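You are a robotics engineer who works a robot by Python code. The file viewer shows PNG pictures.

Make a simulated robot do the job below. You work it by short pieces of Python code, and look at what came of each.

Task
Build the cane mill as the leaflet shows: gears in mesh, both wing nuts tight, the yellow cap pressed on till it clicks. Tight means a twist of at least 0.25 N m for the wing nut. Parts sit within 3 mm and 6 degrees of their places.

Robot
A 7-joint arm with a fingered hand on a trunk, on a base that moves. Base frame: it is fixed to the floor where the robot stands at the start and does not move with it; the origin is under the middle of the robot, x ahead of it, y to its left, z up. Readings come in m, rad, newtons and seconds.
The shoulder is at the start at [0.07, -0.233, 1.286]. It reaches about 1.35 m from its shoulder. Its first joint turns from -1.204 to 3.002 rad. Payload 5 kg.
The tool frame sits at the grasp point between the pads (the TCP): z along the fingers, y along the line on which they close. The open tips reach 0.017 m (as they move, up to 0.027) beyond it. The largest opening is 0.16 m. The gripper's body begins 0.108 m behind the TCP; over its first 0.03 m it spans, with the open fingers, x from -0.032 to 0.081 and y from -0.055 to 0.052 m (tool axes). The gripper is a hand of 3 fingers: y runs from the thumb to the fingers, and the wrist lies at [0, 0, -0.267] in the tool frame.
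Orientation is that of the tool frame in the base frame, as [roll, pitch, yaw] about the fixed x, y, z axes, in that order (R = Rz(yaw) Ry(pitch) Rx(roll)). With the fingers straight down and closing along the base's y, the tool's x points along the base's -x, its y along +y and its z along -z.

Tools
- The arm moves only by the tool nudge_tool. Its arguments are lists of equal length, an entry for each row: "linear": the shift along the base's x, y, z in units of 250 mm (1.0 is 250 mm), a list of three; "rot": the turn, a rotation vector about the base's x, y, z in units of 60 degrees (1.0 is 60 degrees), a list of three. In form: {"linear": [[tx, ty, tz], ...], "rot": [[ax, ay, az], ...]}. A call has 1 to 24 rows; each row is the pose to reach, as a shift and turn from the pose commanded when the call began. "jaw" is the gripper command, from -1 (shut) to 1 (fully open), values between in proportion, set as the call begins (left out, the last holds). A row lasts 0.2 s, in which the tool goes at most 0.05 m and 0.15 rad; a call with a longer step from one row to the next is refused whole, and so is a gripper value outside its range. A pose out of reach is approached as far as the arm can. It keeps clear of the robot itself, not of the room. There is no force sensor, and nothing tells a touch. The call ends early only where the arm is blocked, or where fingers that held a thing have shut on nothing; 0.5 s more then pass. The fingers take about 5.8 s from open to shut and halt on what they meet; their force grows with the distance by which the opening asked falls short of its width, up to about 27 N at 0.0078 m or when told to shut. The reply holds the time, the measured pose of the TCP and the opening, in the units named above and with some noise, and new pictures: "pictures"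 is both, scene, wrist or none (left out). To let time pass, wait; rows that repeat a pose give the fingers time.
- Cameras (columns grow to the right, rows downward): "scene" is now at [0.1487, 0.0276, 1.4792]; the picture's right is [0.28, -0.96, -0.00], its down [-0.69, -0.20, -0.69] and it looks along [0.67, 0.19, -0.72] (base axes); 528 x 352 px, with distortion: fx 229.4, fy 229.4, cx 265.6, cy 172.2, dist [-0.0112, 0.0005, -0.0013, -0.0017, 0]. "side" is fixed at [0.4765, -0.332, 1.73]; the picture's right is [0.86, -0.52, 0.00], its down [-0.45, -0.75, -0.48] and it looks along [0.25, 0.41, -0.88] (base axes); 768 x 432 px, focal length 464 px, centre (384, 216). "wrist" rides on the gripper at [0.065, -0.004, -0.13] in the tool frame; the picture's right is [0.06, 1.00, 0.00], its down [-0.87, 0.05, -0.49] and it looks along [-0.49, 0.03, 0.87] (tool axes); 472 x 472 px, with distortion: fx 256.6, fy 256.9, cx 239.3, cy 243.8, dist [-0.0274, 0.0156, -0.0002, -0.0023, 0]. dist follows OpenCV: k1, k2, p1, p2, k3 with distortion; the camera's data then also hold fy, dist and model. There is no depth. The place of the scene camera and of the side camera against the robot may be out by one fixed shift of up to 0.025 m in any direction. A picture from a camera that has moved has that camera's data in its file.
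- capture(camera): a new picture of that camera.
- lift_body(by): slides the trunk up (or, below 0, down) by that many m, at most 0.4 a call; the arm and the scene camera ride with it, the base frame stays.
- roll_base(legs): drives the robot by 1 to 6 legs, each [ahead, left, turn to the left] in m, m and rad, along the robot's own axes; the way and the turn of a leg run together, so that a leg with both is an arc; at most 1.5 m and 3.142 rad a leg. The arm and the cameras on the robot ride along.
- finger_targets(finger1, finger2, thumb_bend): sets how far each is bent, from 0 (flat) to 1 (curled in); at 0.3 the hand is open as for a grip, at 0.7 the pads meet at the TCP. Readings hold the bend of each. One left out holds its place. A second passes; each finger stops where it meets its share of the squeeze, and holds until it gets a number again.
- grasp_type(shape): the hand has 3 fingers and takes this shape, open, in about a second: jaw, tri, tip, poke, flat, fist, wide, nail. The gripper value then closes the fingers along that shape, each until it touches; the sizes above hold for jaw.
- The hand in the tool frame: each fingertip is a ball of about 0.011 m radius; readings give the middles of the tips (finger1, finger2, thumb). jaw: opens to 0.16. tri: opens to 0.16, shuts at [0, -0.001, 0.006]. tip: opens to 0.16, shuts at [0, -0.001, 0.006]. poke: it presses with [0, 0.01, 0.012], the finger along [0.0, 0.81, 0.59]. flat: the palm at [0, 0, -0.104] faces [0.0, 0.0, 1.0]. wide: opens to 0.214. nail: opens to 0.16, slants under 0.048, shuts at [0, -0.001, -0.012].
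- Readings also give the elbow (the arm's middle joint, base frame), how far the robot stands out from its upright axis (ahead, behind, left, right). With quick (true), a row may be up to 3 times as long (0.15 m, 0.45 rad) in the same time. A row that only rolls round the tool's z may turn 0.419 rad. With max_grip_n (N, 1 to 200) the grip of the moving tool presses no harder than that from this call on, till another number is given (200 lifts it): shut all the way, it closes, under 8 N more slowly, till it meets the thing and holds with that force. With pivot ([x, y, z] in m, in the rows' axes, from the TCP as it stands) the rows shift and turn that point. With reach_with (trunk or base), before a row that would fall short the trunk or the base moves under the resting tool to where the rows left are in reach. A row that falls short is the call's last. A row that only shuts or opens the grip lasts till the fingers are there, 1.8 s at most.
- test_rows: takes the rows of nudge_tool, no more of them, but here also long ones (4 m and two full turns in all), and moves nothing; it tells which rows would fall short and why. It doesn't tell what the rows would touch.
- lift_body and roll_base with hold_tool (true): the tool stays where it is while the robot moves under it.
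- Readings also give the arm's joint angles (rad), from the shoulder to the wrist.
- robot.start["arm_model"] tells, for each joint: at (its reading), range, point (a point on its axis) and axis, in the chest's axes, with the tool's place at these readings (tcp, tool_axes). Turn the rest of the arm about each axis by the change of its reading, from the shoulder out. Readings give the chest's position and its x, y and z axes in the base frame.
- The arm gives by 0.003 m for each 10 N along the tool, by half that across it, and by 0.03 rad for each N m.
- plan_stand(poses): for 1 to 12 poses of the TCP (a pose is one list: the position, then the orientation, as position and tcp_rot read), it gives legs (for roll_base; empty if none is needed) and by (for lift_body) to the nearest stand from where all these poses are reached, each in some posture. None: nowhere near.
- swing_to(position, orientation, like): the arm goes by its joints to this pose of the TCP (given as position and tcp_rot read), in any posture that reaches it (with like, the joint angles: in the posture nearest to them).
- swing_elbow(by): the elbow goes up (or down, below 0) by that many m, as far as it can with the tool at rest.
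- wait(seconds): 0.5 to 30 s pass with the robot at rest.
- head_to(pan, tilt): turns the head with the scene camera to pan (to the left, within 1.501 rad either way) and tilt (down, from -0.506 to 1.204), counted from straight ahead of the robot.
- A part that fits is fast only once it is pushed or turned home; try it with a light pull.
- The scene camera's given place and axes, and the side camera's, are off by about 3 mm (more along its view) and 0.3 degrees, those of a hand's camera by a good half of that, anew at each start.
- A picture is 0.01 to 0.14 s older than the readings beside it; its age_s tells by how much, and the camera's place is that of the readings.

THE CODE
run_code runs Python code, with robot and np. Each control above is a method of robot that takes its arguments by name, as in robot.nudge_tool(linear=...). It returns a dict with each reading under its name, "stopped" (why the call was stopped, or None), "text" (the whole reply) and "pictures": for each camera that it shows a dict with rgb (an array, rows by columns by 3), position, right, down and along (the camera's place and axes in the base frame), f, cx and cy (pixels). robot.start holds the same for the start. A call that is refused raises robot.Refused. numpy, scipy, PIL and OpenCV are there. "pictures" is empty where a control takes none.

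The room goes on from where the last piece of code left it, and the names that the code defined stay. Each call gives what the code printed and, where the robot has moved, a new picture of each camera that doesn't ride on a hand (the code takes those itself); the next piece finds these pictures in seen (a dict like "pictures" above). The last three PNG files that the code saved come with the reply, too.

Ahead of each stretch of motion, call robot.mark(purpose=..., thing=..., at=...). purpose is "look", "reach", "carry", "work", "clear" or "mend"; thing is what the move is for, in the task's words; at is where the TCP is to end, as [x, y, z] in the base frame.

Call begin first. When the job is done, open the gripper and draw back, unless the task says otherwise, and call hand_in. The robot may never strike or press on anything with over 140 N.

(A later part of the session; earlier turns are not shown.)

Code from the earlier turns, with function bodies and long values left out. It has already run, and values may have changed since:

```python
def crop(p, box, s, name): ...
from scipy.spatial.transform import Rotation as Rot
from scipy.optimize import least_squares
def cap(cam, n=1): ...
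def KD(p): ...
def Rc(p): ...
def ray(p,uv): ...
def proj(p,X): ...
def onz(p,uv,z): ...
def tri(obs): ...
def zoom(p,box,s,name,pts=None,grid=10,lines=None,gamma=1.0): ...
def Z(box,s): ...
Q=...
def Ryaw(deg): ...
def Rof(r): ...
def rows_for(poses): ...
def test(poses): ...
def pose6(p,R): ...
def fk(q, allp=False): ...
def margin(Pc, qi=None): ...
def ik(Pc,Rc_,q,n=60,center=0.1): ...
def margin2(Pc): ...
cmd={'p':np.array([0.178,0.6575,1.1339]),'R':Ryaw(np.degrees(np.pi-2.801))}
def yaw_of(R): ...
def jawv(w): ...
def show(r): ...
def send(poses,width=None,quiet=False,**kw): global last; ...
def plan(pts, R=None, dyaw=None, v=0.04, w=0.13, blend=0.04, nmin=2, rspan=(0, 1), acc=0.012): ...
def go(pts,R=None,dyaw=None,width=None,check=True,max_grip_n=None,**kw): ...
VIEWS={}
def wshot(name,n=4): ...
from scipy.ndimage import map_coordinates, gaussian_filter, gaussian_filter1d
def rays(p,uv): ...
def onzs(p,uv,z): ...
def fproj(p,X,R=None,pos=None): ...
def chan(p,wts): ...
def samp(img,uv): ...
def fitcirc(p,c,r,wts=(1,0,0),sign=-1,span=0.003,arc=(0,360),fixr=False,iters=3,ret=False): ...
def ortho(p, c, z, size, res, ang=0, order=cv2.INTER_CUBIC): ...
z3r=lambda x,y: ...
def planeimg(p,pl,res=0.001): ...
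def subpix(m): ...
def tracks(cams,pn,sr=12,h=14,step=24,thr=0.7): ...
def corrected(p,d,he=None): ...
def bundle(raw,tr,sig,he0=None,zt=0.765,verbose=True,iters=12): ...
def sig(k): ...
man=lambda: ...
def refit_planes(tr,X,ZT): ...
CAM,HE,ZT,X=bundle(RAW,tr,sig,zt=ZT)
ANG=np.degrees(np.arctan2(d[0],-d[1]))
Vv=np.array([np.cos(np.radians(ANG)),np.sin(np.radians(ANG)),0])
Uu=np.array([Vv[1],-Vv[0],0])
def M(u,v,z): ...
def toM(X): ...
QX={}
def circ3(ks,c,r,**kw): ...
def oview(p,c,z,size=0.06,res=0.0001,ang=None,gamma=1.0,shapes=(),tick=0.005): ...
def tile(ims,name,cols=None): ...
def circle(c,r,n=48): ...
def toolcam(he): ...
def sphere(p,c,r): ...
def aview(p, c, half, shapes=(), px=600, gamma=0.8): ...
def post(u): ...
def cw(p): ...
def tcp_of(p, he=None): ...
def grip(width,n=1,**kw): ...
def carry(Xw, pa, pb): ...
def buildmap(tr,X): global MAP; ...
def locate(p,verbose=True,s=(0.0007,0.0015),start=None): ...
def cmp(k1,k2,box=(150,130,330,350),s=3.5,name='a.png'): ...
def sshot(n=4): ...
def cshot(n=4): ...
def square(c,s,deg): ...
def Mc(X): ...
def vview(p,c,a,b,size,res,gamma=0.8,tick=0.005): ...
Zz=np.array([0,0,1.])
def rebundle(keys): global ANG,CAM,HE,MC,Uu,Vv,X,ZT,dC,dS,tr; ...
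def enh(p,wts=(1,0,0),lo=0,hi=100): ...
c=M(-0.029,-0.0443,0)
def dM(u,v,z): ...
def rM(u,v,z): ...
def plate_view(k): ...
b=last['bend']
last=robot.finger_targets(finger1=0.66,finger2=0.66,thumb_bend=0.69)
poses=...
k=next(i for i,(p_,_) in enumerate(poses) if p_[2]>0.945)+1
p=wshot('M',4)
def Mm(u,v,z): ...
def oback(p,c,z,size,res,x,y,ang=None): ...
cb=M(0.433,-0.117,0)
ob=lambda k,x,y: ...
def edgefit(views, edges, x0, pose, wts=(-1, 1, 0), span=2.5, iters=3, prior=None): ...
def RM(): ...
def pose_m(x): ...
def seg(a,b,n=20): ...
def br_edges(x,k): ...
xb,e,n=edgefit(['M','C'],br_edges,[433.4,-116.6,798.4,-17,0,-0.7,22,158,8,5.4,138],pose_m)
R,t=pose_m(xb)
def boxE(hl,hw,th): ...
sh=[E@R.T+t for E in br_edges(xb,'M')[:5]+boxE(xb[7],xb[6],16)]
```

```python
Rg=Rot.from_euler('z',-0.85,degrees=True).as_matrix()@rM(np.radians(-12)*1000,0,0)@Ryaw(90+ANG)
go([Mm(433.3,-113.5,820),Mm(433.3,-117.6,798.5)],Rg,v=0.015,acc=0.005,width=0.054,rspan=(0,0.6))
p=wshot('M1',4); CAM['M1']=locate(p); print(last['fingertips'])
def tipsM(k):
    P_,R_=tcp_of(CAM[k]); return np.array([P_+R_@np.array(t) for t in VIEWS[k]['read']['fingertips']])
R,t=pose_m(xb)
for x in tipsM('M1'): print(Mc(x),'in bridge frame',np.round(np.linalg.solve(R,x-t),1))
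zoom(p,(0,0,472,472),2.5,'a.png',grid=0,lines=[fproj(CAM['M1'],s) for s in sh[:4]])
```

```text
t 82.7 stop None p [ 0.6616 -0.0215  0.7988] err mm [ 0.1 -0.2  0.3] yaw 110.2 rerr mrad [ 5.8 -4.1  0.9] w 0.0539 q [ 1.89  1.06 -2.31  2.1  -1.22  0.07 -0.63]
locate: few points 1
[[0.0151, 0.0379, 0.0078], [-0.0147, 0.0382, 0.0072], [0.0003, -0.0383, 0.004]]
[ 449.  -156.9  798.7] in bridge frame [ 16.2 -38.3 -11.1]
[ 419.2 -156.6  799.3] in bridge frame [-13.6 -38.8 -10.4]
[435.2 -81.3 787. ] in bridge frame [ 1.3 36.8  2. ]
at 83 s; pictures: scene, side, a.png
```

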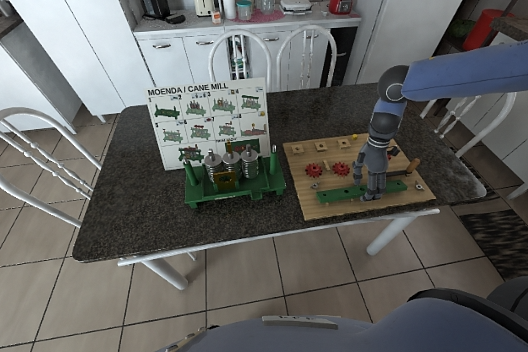

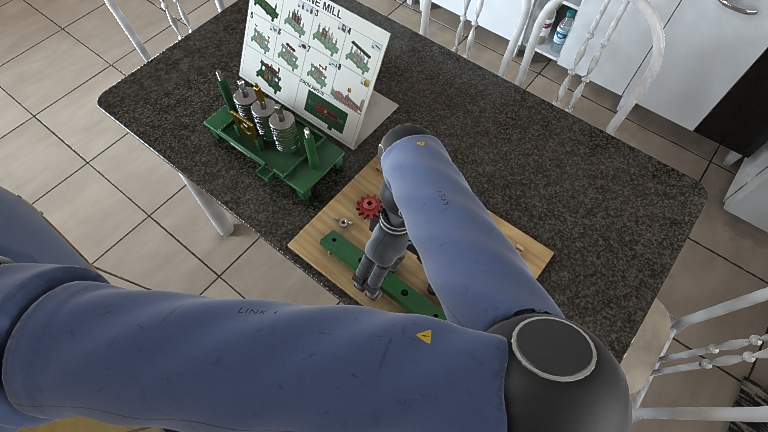

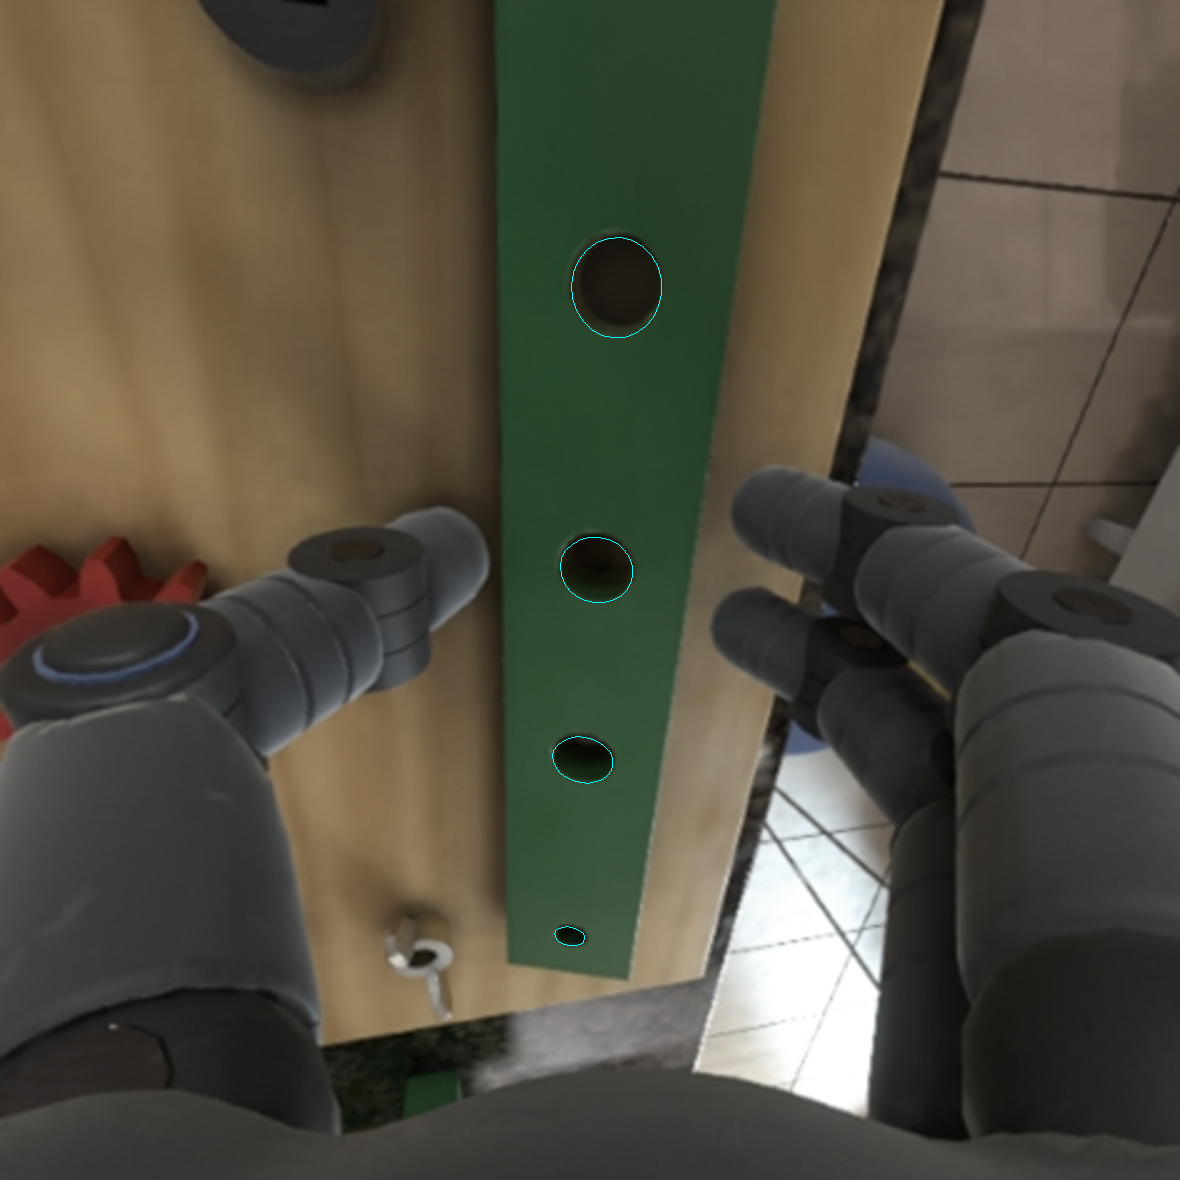

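```python
send([(cmd['p']+dM(0,0.3,-1.5),cmd['R'])]*2)
r=grip(0.0); print(r['fingertips'])
p=wshot('M2',4); CAM['M2']=locate(p)
pr=lambda x:(x[6:]-np.array([22,160,8.3,5.3,138]))*np.array([30,10,3,3,10])
x1,e,n=edgefit(['M1'],br_edges,xb,pose_m,prior=pr,span=4); print(np.round(x1,2),e,n)
def br_edges(x,k):
    hw,hl,rh,rs,us=x[6:11]
    return [circle([u,0,0],r,24) for u,r in[(-us,rs),(-58,rh),(0,rh),(58,rh)]]+[seg([-hl,-hw+2,0],[-hl,hw-2,0],10),seg([-hl+3,hw,0],[90,hw,0],50),seg([-hl+3,-hw,0],[90,-hw,0],50)]
x1,e,n=edgefit(['M1'],br_edges,x1,pose_m,prior=pr,span=3); print(np.round(x1,2),e,n)
x2,e,n=edgefit(['M2'],br_edges,x1,pose_m,prior=pr,span=5); print(np.round(x2,2),e,n)
R,t=pose_m(x2)
for x in tipsM('M2'): print(Mc(x),'in bridge frame',np.round(np.linalg.solve(R,x-t),1))
cmp('M1','M2',box=(130,60,350,410),s=3)
```

```text
t 83.2 stop None p [ 0.6617 -0.0206  0.7985] err mm [-0.   0.5  1.5] yaw 110.2 rerr mrad [ 4.2 -5.7  0.9] w 0.0532 q [ 1.88  1.06 -2.31  2.1  -1.22  0.07 -0.62]
t 84.6 stop None p [ 0.6616 -0.0202  0.798 ] err mm [-0.1  0.9  1. ] yaw 110.2 rerr mrad [ 5.8 -4.1  0.9] w 0.0400 q [ 1.88  1.06 -2.31  2.1  -1.22  0.07 -0.63]
[[0.0152, 0.0289, 0.0064], [-0.0152, 0.0288, 0.0058], [0.0003, -0.0318, 0.0038]]
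locate: few points 1
[ 433.94 -116.8   796.34  -18.4    -0.2    -0.67   22.    160.      8.54    5.32  138.  ] 0.2257087924774539 159
[ 433.91 -116.74  796.27  -18.12   -0.19   -0.68   21.9   160.      8.57    5.29  138.  ] 0.21709622868037215 213
[ 433.65 -115.94  795.96  -17.71   -0.14   -0.77   21.92  160.      8.62    5.42  138.  ] 0.215522008578448 208
[ 448.1 -146.3  796.5] in bridge frame [ 14.8 -28.9  -8.7]
[ 417.7 -145.7  797.1] in bridge frame [-15.6 -28.9  -8. ]
[434.1 -86.2 786.8] in bridge frame [ 0.  31.2  0.3]
at 85 s; pictures: scene, side, a.png
```

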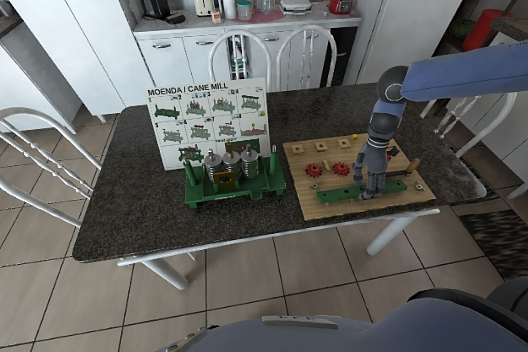

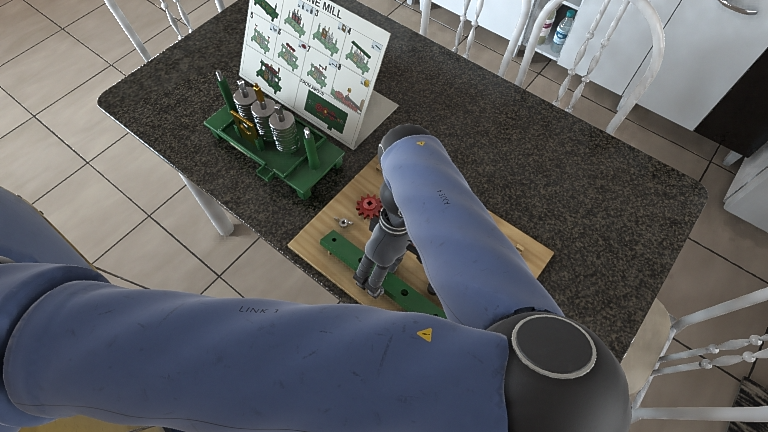

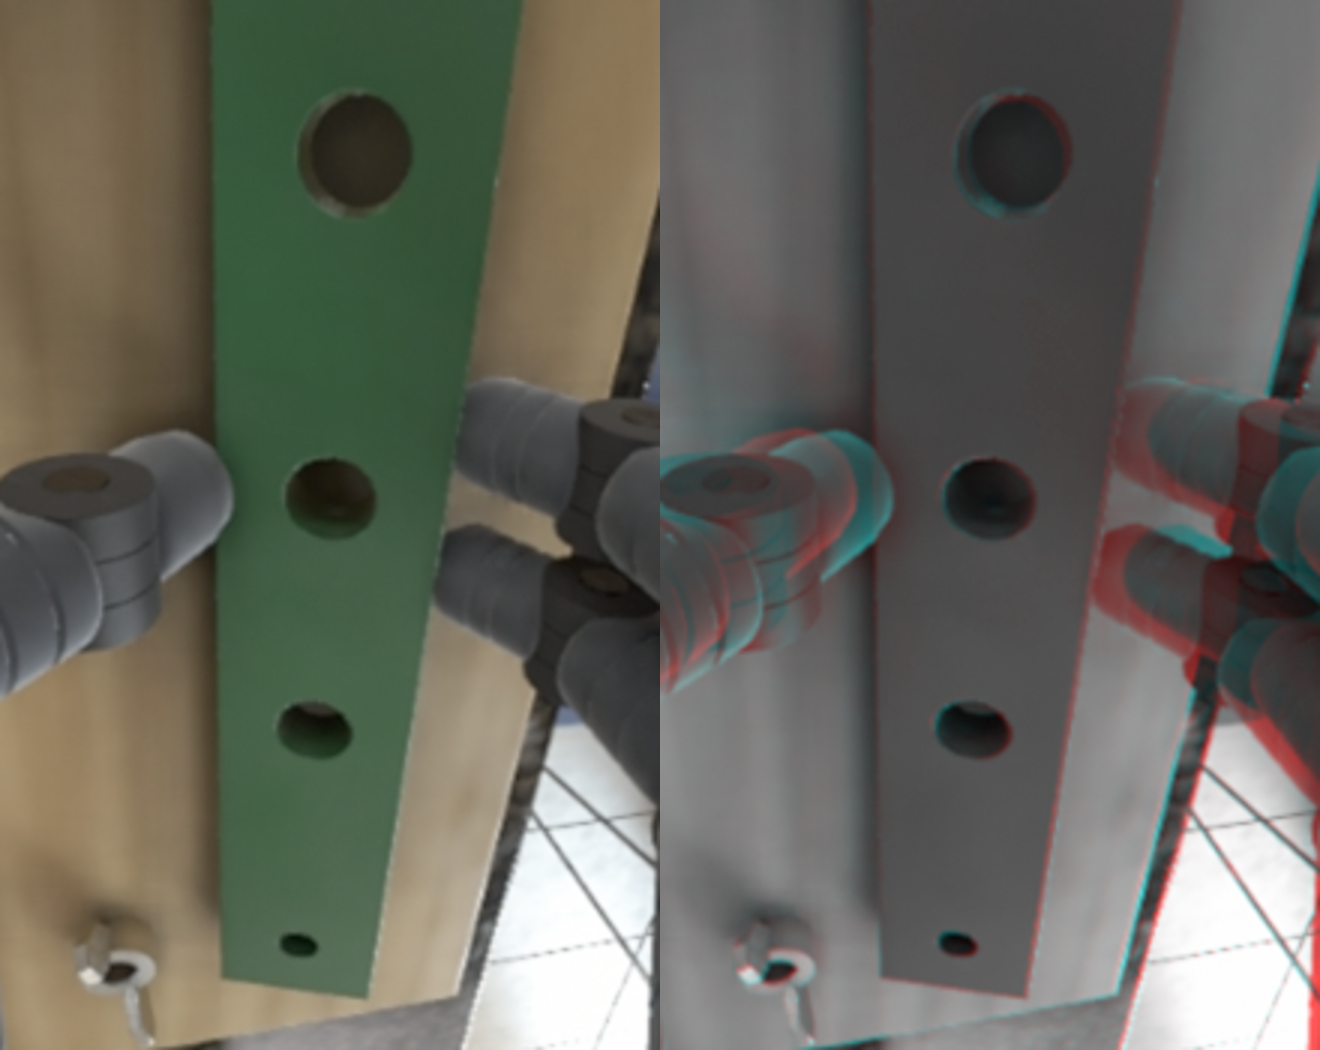

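```python
robot.mark(purpose='carry', thing='green top bridge', at=M(0,0,0.938).tolist())
go([cmd['p']+dM(0,0,16)],v=0.005,acc=0.002)
p=wshot('M3',4); CAM['M3']=locate(p)
def xcarry(x,ka,kb):
    R,t=pose_m(x); D=Rc(CAM[kb])@Rc(CAM[ka]).T; y=np.array(x,float)
    y[:3]=toM(carry(t,CAM[ka],CAM[kb]))*1000; y[3:6]=Rot.from_matrix(RM().T@D@R*1000).as_euler('xyz',degrees=True); return y
def brfit(x,ka,kb):
    y0=xcarry(x,ka,kb); y,e,n=edgefit([kb],br_edges,y0,pose_m,prior=pr,span=4,iters=4); print('pred',np.round(y0[:6],2),'\nfit ',np.round(y[:6],2),round(e,2),n)
    R,t=pose_m(y); print('tips',np.round([np.linalg.solve(R,q-t) for q in tipsM(kb)],1).tolist()); return y
x3=brfit(x2,'M2','M3')
cmp('M2','M3',box=(130,60,350,410),s=3)
```

```text
t 86.3 stop None p [ 0.6613 -0.0203  0.8141] err mm [-0.4  0.8  1.1] yaw 110.2 rerr mrad [-3.9  1.9 -0.1] w 0.0400 q [ 1.91  1.06 -2.31  2.11 -1.24  0.09 -0.62]
locate: few points 3
pred [ 433.33 -116.49  813.6   -18.27   -0.46   -0.76] 
fit  [ 433.51 -116.63  813.51  -18.93   -0.28   -0.75] 0.18 205
tips [[14.7, -28.8, -8.8], [-15.7, -28.7, -8.2], [-0.0, 29.8, -0.1]]
at 86 s; pictures: scene, side, a.png
```

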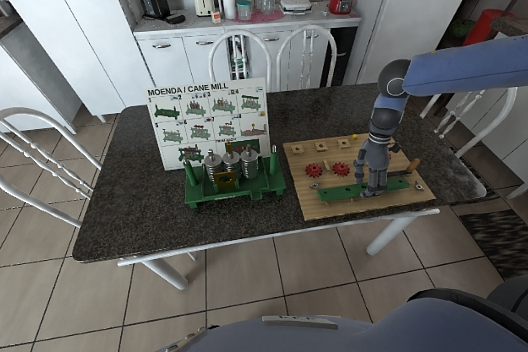

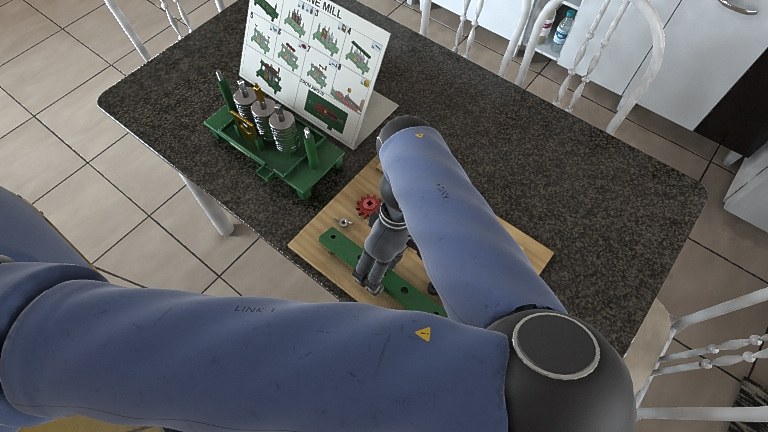

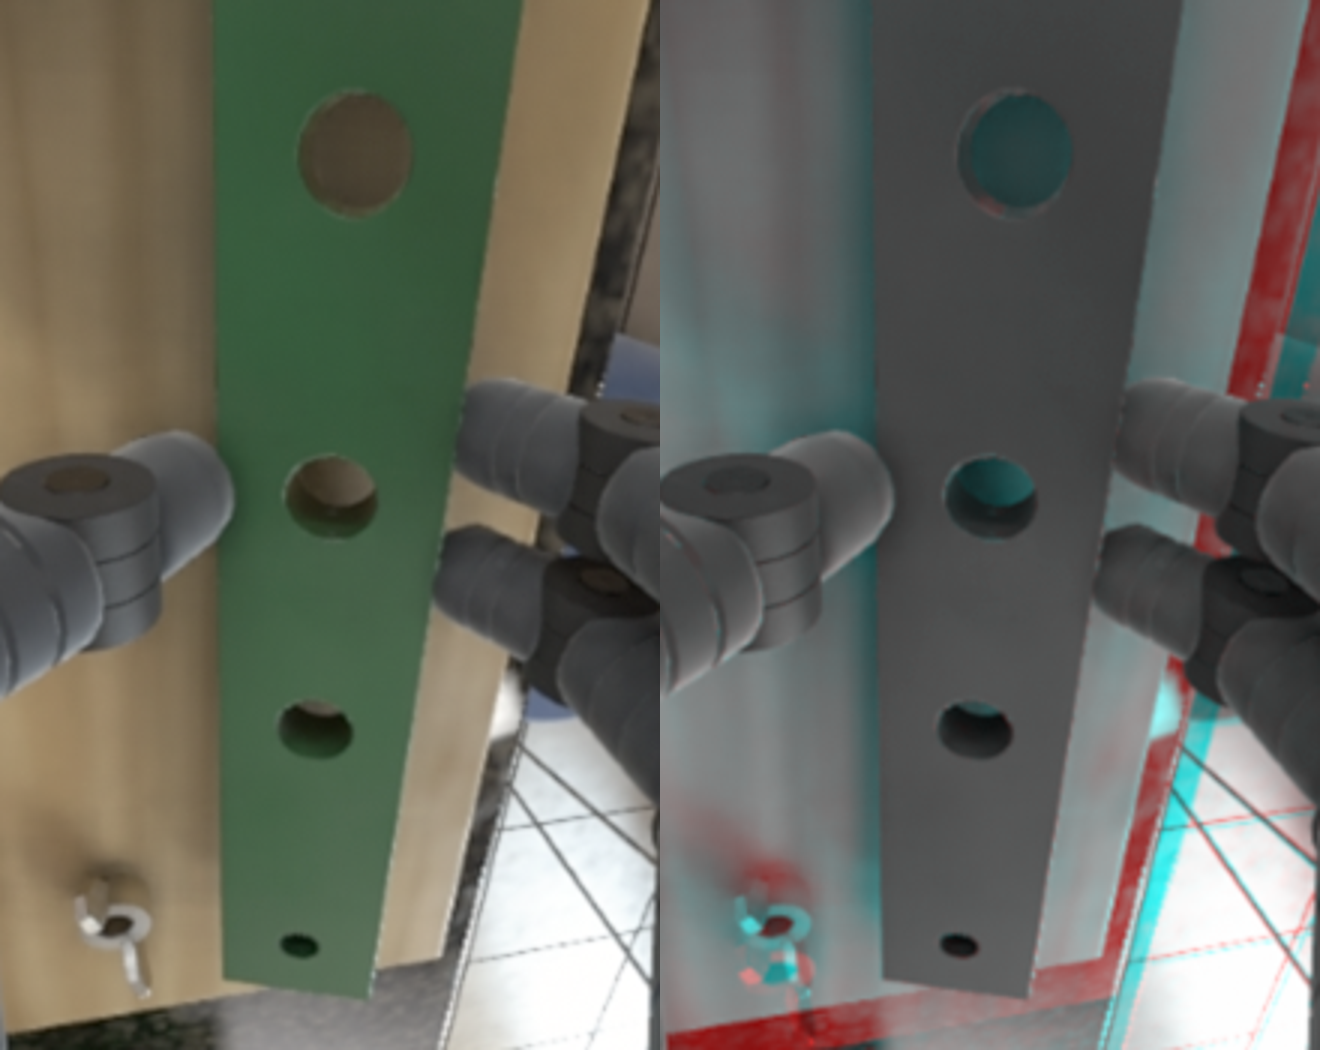

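```python
def aim(x,tgt,k=None):
    R,t=pose_m(x); R2,t2=pose_m(np.array(tgt,float)); D=R2@np.linalg.inv(R)
    P_,R_=(cmd['p'],cmd['R']) if k is None else tcp_of(CAM[k])
    return D@(P_-t)+t2, D@R_
Pt,Rt=aim(x3,[0,0,1022,0,0,0],'M3'); print(Mc(Pt))
go([Mm(425,-117,900),Mm(50,-70,1045),np.r_[Pt[:2],1.045],Pt],Rt,v=0.03,acc=0.005,rspan=(0.1,0.6),blend=0.05)
p=wshot('N',4); CAM['N']=locate(p)
x4=brfit(x3,'M3','N')
zoom(p,(0,0,472,472),2.5,'a.png',grid=0)
tile([oview(CAM['J'],Mm(u,0,0),z,0.03,0.0001,shapes=[square(Mm(u,0,z*1000),0.009,a) if abs(u)==58 else circle(Mm(u,0,z*1000),0.004)],tick=0.0025) for u,z,a in[(-138,0.9505,0),(-58,0.9667,-15),(0,0.9967,0),(58,0.9667,15),(138,0.9505,0)]],'b.png')
```

```text
[  -0.5   -0.8 1022.9]
t 89.5 stop None p [0.6126 0.178  0.9763] err mm [ 0.8 -0.   0.7] yaw 110.9 rerr mrad [2.3 2.9 2.6] w 0.0401 q [ 2.08  0.8  -2.07  2.39 -1.23  0.1  -0.07]
t 92.8 stop None p [0.6158 0.426  1.0233] err mm [0.8 0.4 0.4] yaw 110.8 rerr mrad [-2.5 -0.8 -1. ] w 0.0395 q [ 2.06  0.34 -1.94  2.1  -1.19  0.18  0.14]
locate n 211 med 0.08 d [ 0.5 -1.2  0.5  1.4  1.1 -1.1] | tcpM [   0.     0.4 1023.8] tcp-cmd [ 1.3 -0.1  0.9] rot [-1.4 -1.1 -0.8]
pred [   0.54    1.19 1022.89    0.03   -0.1    -0.05] 
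fit  [   0.5     0.98 1023.      1.02   -0.37   -0.06] 0.32 199
tips [[14.7, -28.7, -8.5], [-15.7, -28.6, -7.8], [-0.0, 30.1, -0.7]]
at 93 s; pictures: scene, side, a.png, b.png
```

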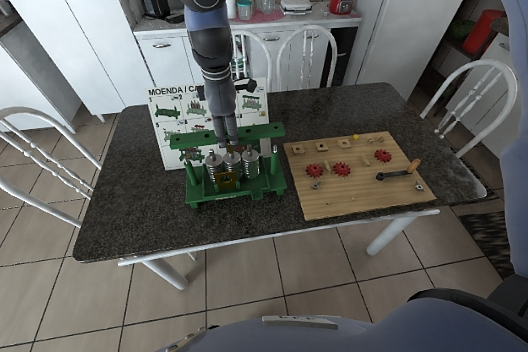

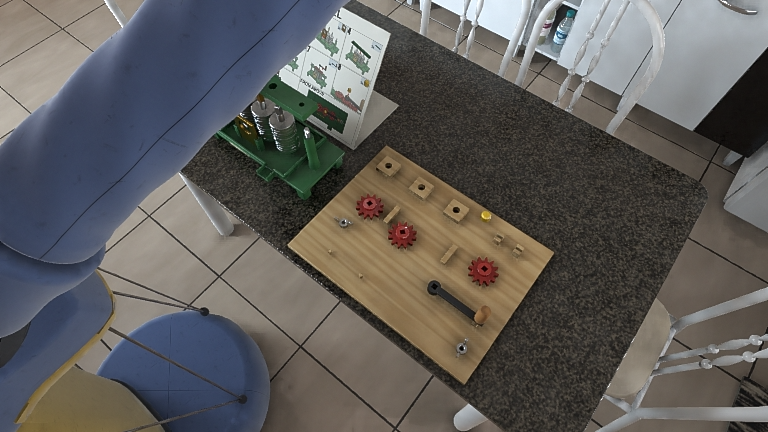

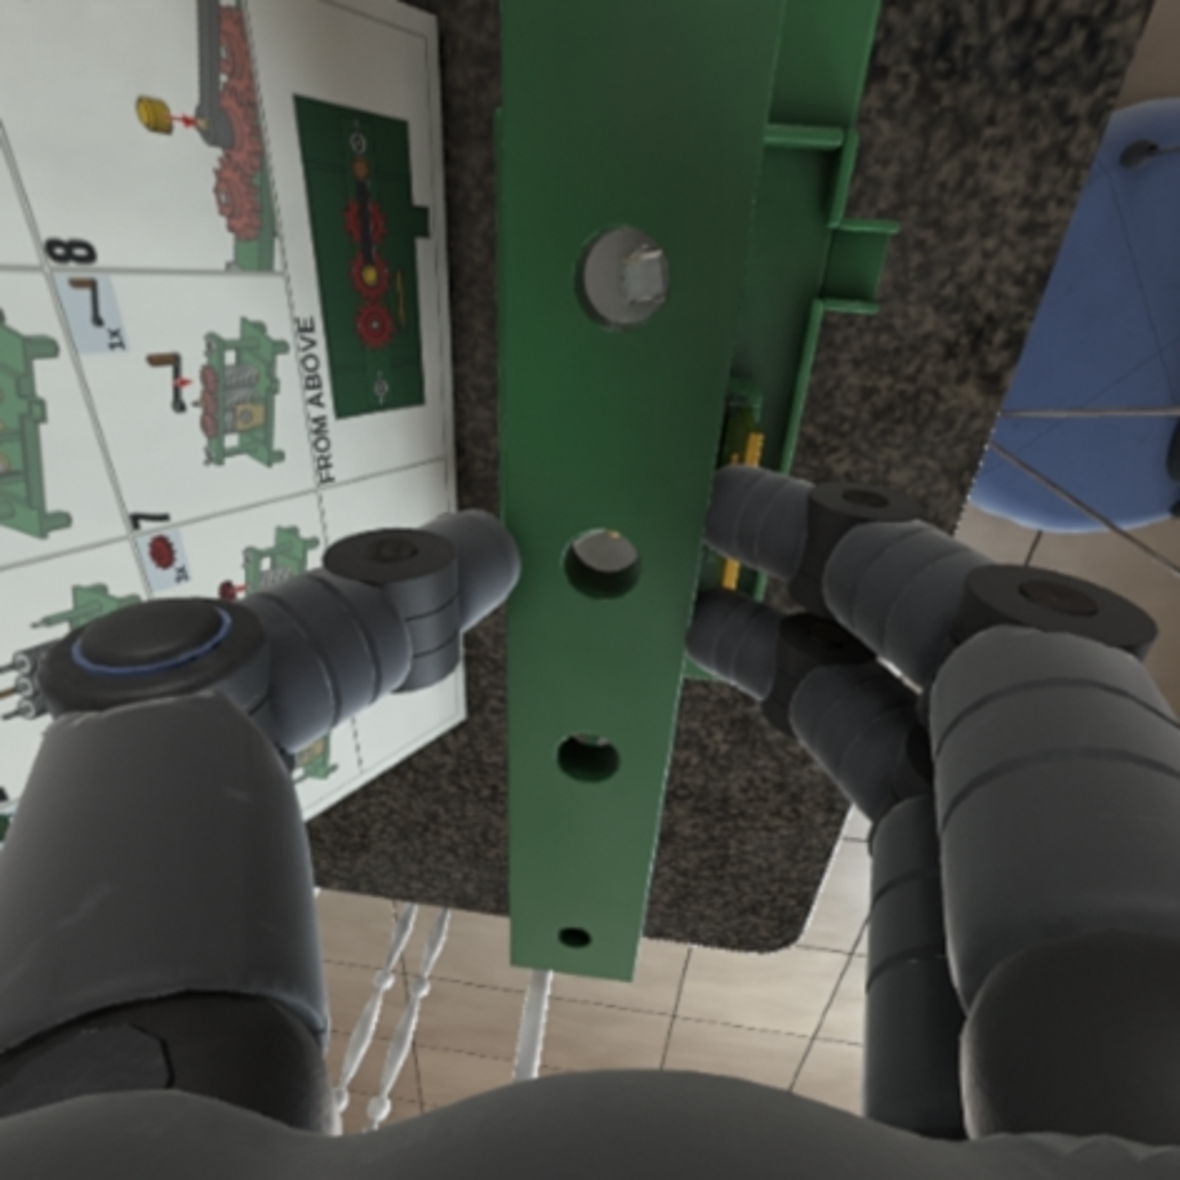

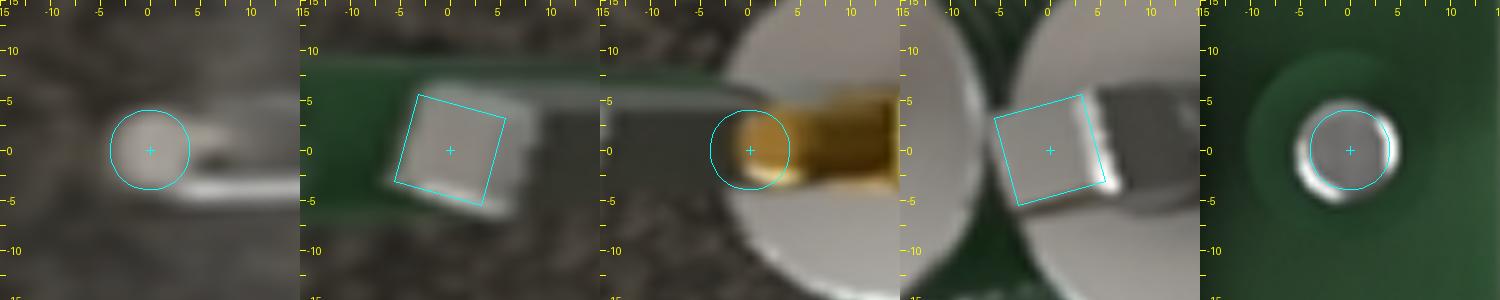

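```python
xa=np.array([0.5,1.05,1023,0.6,-0.22,-0.06])
Pt,Rt=aim(xa,[0,0,986,0,0,0])
go([np.r_[Pt[:2],1.012],Pt],Rt,v=0.007,acc=0.003,rspan=(0,0.4))
p=wshot('N2',4); CAM['N2']=locate(p)
x5=brfit(x4,'N','N2')
sd1=sshot(6); CAM['s']=sd1
print(Mc(fitcirc(sd1,Mm(138,0,x5[2]),0.0054,wts=(0,1,0),sign=1)[0]),Mc(fitcirc(sd1,Mm(58,0,x5[2]),0.0085,wts=(0,1,0),sign=1)[0]))
tile([oview(CAM['N2'],Mm(58,0,0),0.9667,0.03,0.00006,shapes=[square(Mm(58,0,966.7),0.009,15)],tick=0.0025),aview(sd1,Mm(100,0,960),0.07,px=500)],'a.png')
```

```text
t 94.7 stop None p [0.6146 0.426  0.9869] err mm [0.8 0.3 1. ] yaw 110.9 rerr mrad [-1.5 -3.1 -1. ] w 0.0395 q [ 2.    0.33 -1.96  2.1  -1.18  0.13  0.14]
locate n 190 med 0.07 d [ 0.5 -0.5 -0.2  0.8  1.3 -0.8] | tcpM [ -0.8  -1.1 986.8] tcp-cmd [0.7 0.1 0.9] rot [-1.9 -1.9 -1.5]
pred [ -0.33  -0.56 985.99   0.45  -0.19  -0.04] 
fit  [ -0.42  -0.55 985.43   0.05   0.08  -0.02] 0.29 189
tips [[14.8, -28.6, -8.1], [-15.6, -28.6, -7.5], [0.1, 30.0, 0.1]]
[137.3  -0.7 985.4] [ 57.5  -0.1 985.4]
at 95 s; pictures: scene, side, a.png
```

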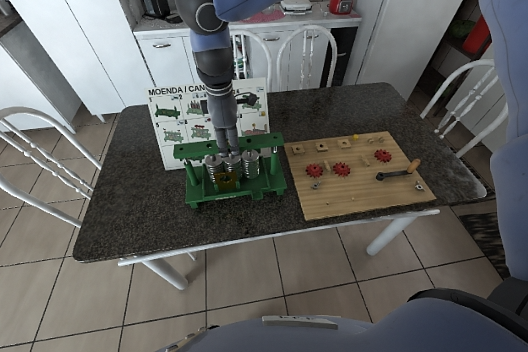

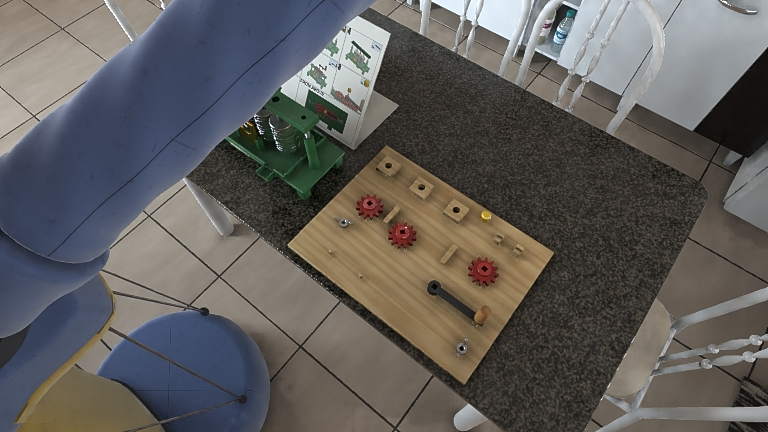

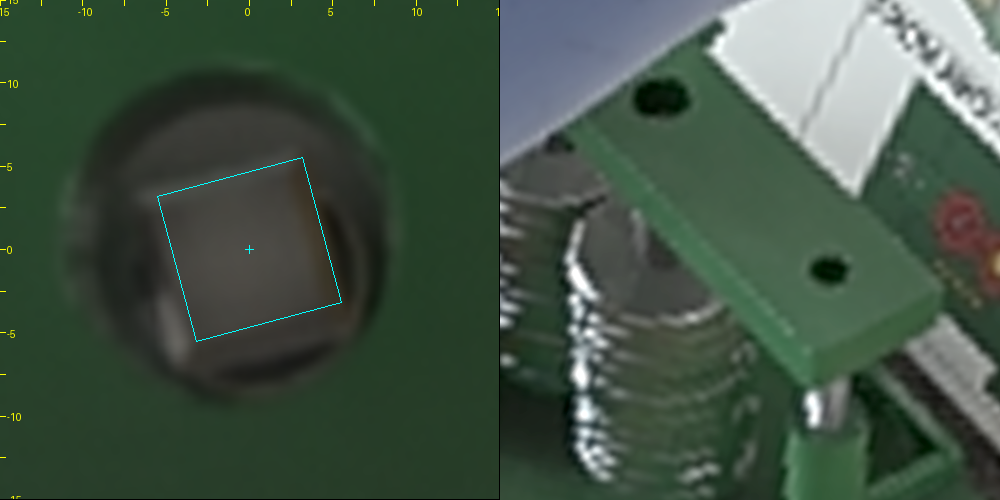

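```python
p0=cmd['p'].copy()
go([p0+dM(0.4,0.5,-4),p0+dM(0.4,0.5,-26)],v=0.004,acc=0.002)
p=wshot('N3',4); CAM['N3']=locate(p)
x6=brfit(x5,'N2','N3')
sd1=sshot(6)
tile([zoom(p,(130,60,350,410),2.2,'a.png',grid=0),aview(sd1,Mm(100,0,945),0.07,px=600)],'a.png')
```

```text
t 96.8 stop None p [0.6151 0.4253 0.9617] err mm [ 0.6 -0.2  1.8] yaw 110.9 rerr mrad [-1.5 -3.1 -1. ] w 0.0395 q [ 1.97  0.33 -1.98  2.1  -1.16  0.09  0.14]
locate n 172 med 0.05 d [ 0.7 -0.4 -0.6  0.2  0.8  0.5] | tcpM [  0.3  -0.6 960.9] tcp-cmd [ 1.  -0.6  1. ] rot [-2.1 -2.  -1.8]
pred [  0.71  -0.07 959.6    0.05   0.08  -0.04] 
fit  [  0.57   0.02 959.31  -0.04   0.28  -0.07] 0.29 183
tips [[15.0, -28.7, -7.8], [-15.4, -28.6, -7.3], [0.2, 30.0, 0.4]]
at 97 s; pictures: scene, side, a.png
```

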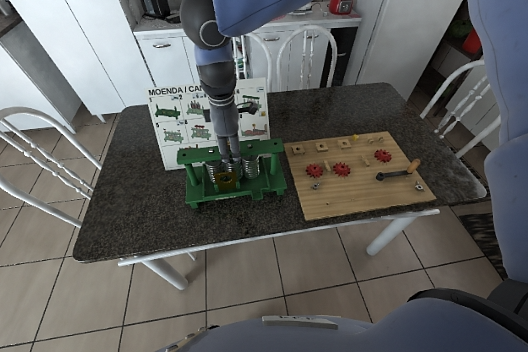

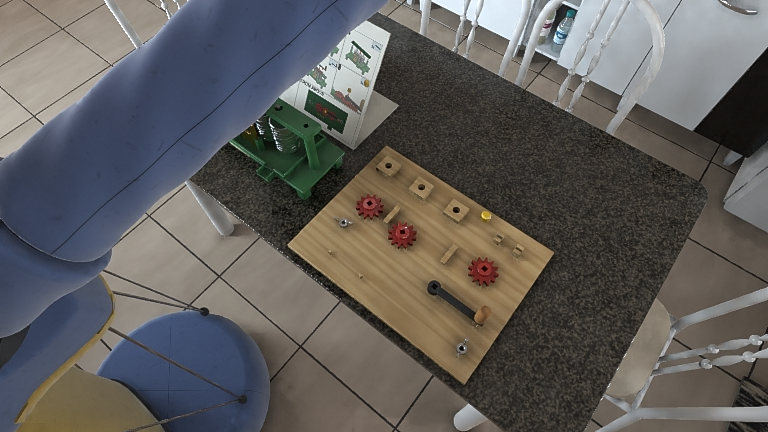

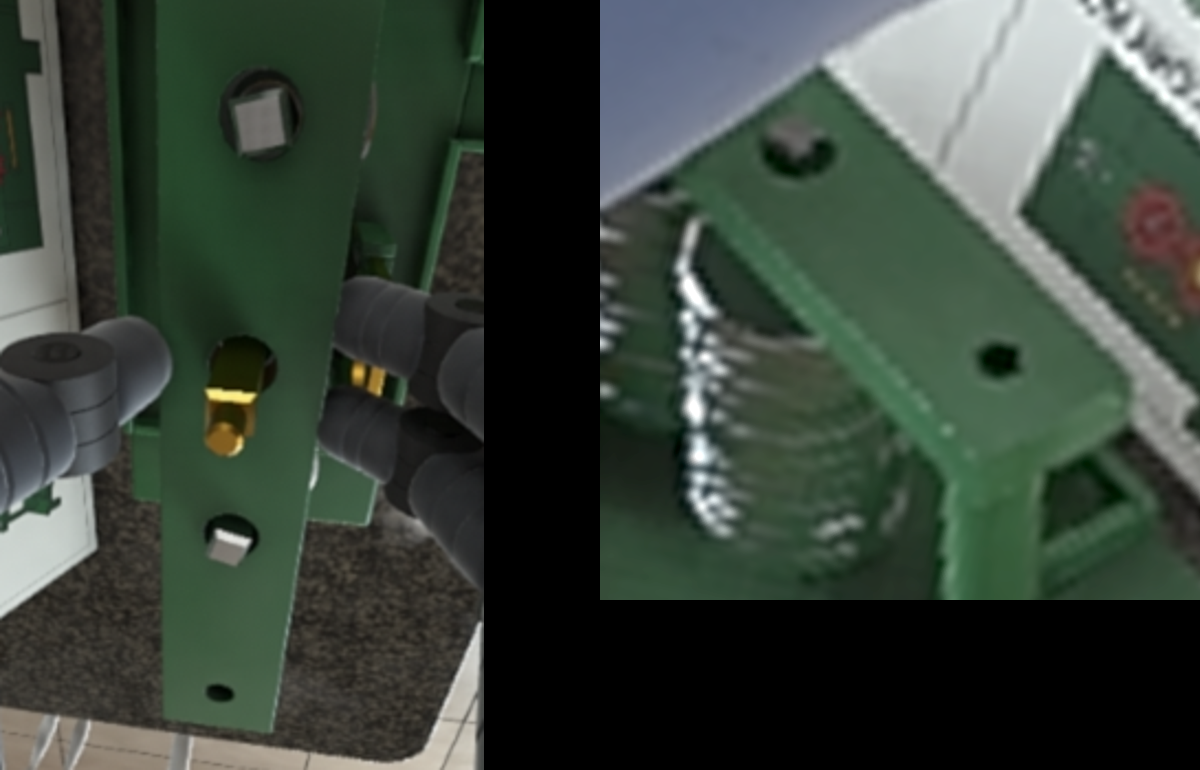

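```python
go([cmd['p']+dM(-0.3,0,-24)],v=0.004,acc=0.002)
p=wshot('N4',4); CAM['N4']=locate(p)
x7=brfit(x6,'N3','N4')
sd1=sshot(6)
tile([zoom(p,(130,60,350,410),2.2,'a.png',grid=0),aview(sd1,Mm(100,0,935),0.07,px=600)],'a.png')
```

```text
t 98.7 stop None p [0.6143 0.4254 0.9406] err mm [-0.1 -0.4  4.7] yaw 110.9 rerr mrad [-0.2 -3.7 -1.1] w 0.0396 q [ 1.94  0.32 -1.99  2.09 -1.15  0.05  0.13]
locate n 170 med 0.06 d [ 0.1 -1.3 -0.1 -1.1  0.6  0.2] | tcpM [ -0.1  -1.2 940.3] tcp-cmd [ 0.4 -0.7  4.4] rot [-0.9 -2.1 -1.8]
pred [  0.08  -0.56 938.66  -0.01   0.34  -0.07] 
fit  [ -0.1   -0.45 939.24   0.35   0.11  -0.05] 0.4 156
tips [[15.1, -28.9, -8.3], [-15.3, -28.8, -7.6], [0.4, 29.8, -0.3]]
at 99 s; pictures: scene, side, a.png
```

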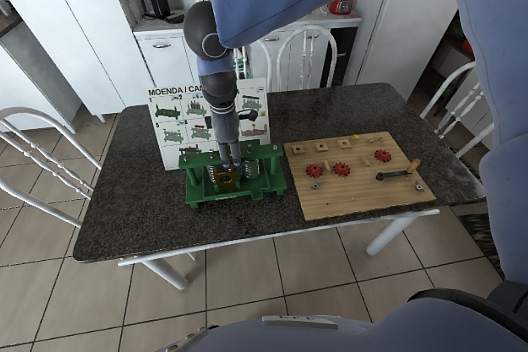

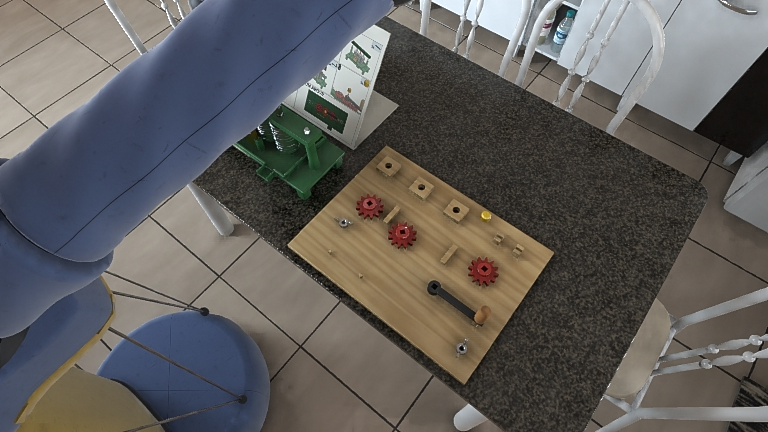

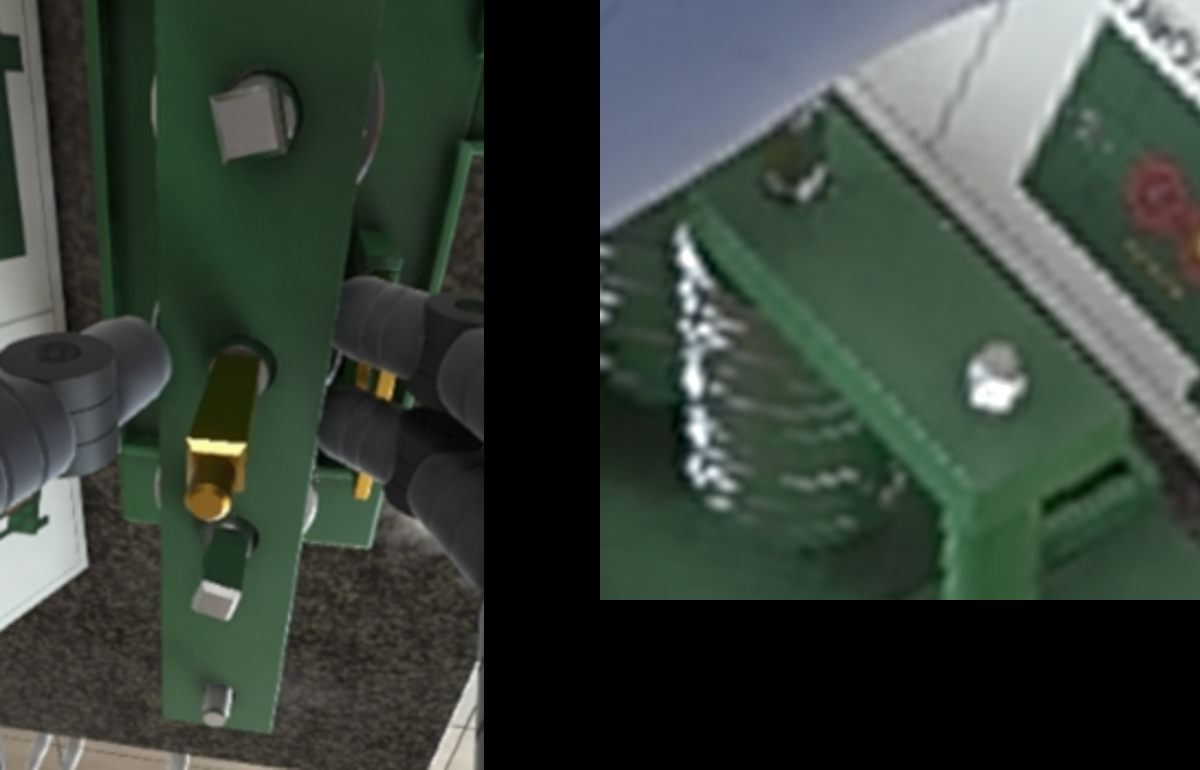

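```python
robot.mark(purpose='clear', thing='green top bridge', at=M(0,0,1.02).tolist())
send([(cmd['p']+dM(0,0,4),cmd['R'])]*3,width=0.058)
p=wshot('N5',4); CAM['N5']=locate(p)
x8=edgefit(['N5'],br_edges,x7,pose_m,prior=pr,span=3); print(np.round(x8[0],2))
n1=Mm(278.2,-63.6,784.4); n2=Mm(648.4,-136.4,785)
tile([aview(CAM[k],n1+dM(0,0,3),0.03,px=450,gamma=0.7) for k in ['C','M','M1','M3','K']]+[oview(CAM['S0'],n2,0.795,0.07,0.07/450)],'a.png',3)
```

```text
t 99.8 stop None p [0.6135 0.4263 0.9402] err mm [-0.9  0.5  0.3] yaw 111.0 rerr mrad [-1.2 -0.9 -0. ] w 0.0584 q [ 1.94  0.32 -1.99  2.09 -1.16  0.05  0.13]
locate n 174 med 0.06 d [ 0.4  0.   0.7  1.  -0.8 -0.6] | tcpM [ -0.3  -0.9 941. ] tcp-cmd [ 0.6 -0.4  1.1] rot [-2.2 -2.5 -1.6]
[  0.09  -0.2  939.29  -0.3    0.16  -0.08  22.   160.     8.97   5.66 138.  ]
at 100 s; pictures: scene, side, a.png
```

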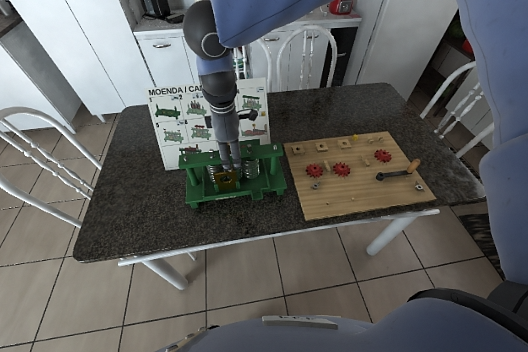

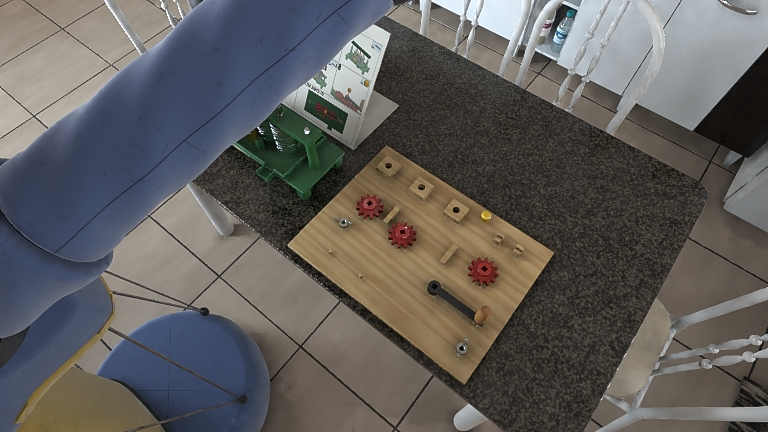

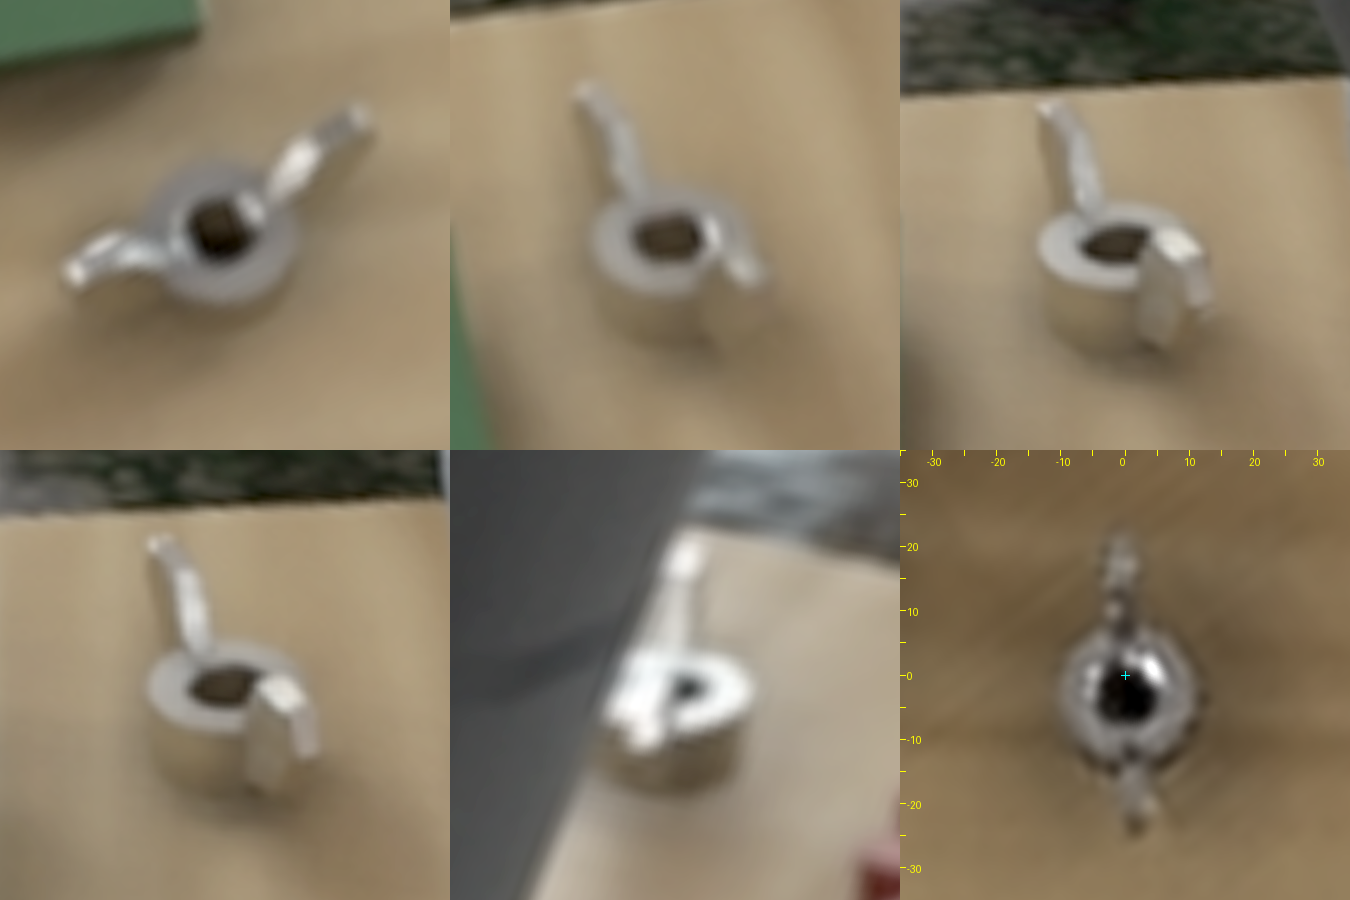

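```python
robot.mark(purpose='reach', thing='first wing nut', at=Mm(278.2,-63.6,791.5).tolist())
Y0=90+ANG
poses=plan([Mm(0,0,1025),Mm(278.2,-63.6,1000),Mm(278.2,-63.6,822)],Ryaw(Y0+18.4),v=0.04,rspan=(0.1,0.8),blend=0.05)
k=next(i for i,(p_,_) in enumerate(poses) if p_[2]>0.985)+1
send(poses[:k]); send(poses[k:],width=0.03)
p=wshot('O',6); CAM['O']=locate(p)
zoom(p,(0,0,472,472),2,'b.png',grid=0)
tile([oview(CAM['O'],n1,z,0.06,0.0001,ang=ANG+18.4,shapes=[circle(np.r_[n1[:2],0.7847],0.0105)]) for z in (0.7847,0.793)],'a.png')
```

```text
t 100.9 stop None p [0.6142 0.4241 0.9895] err mm [-1.3  0.  -0.7] yaw 111.0 rerr mrad [-1.2 -0.9 -0. ] w 0.0584 q [ 2.02  0.34 -1.96  2.1  -1.18  0.13  0.14]
t 104.0 stop None p [0.6559 0.1448 0.8227] err mm [-0.4  1.9  0.7] yaw 129.4 rerr mrad [-0.4  0.5 -0. ] w 0.0305 q [ 1.82  0.84 -2.17  2.21 -1.15 -0.1  -0.62]
locate n 11 med 0.11 d [ 0.4 -0.2 -0.2 -0.5 -0.5 -0.5] | tcpM [277.3 -63.7 821.9] tcp-cmd [-0.5  0.8 -0.1] rot [-0.  -0.5 -1.2]
at 104 s; pictures: scene, side, b.png, a.png
```

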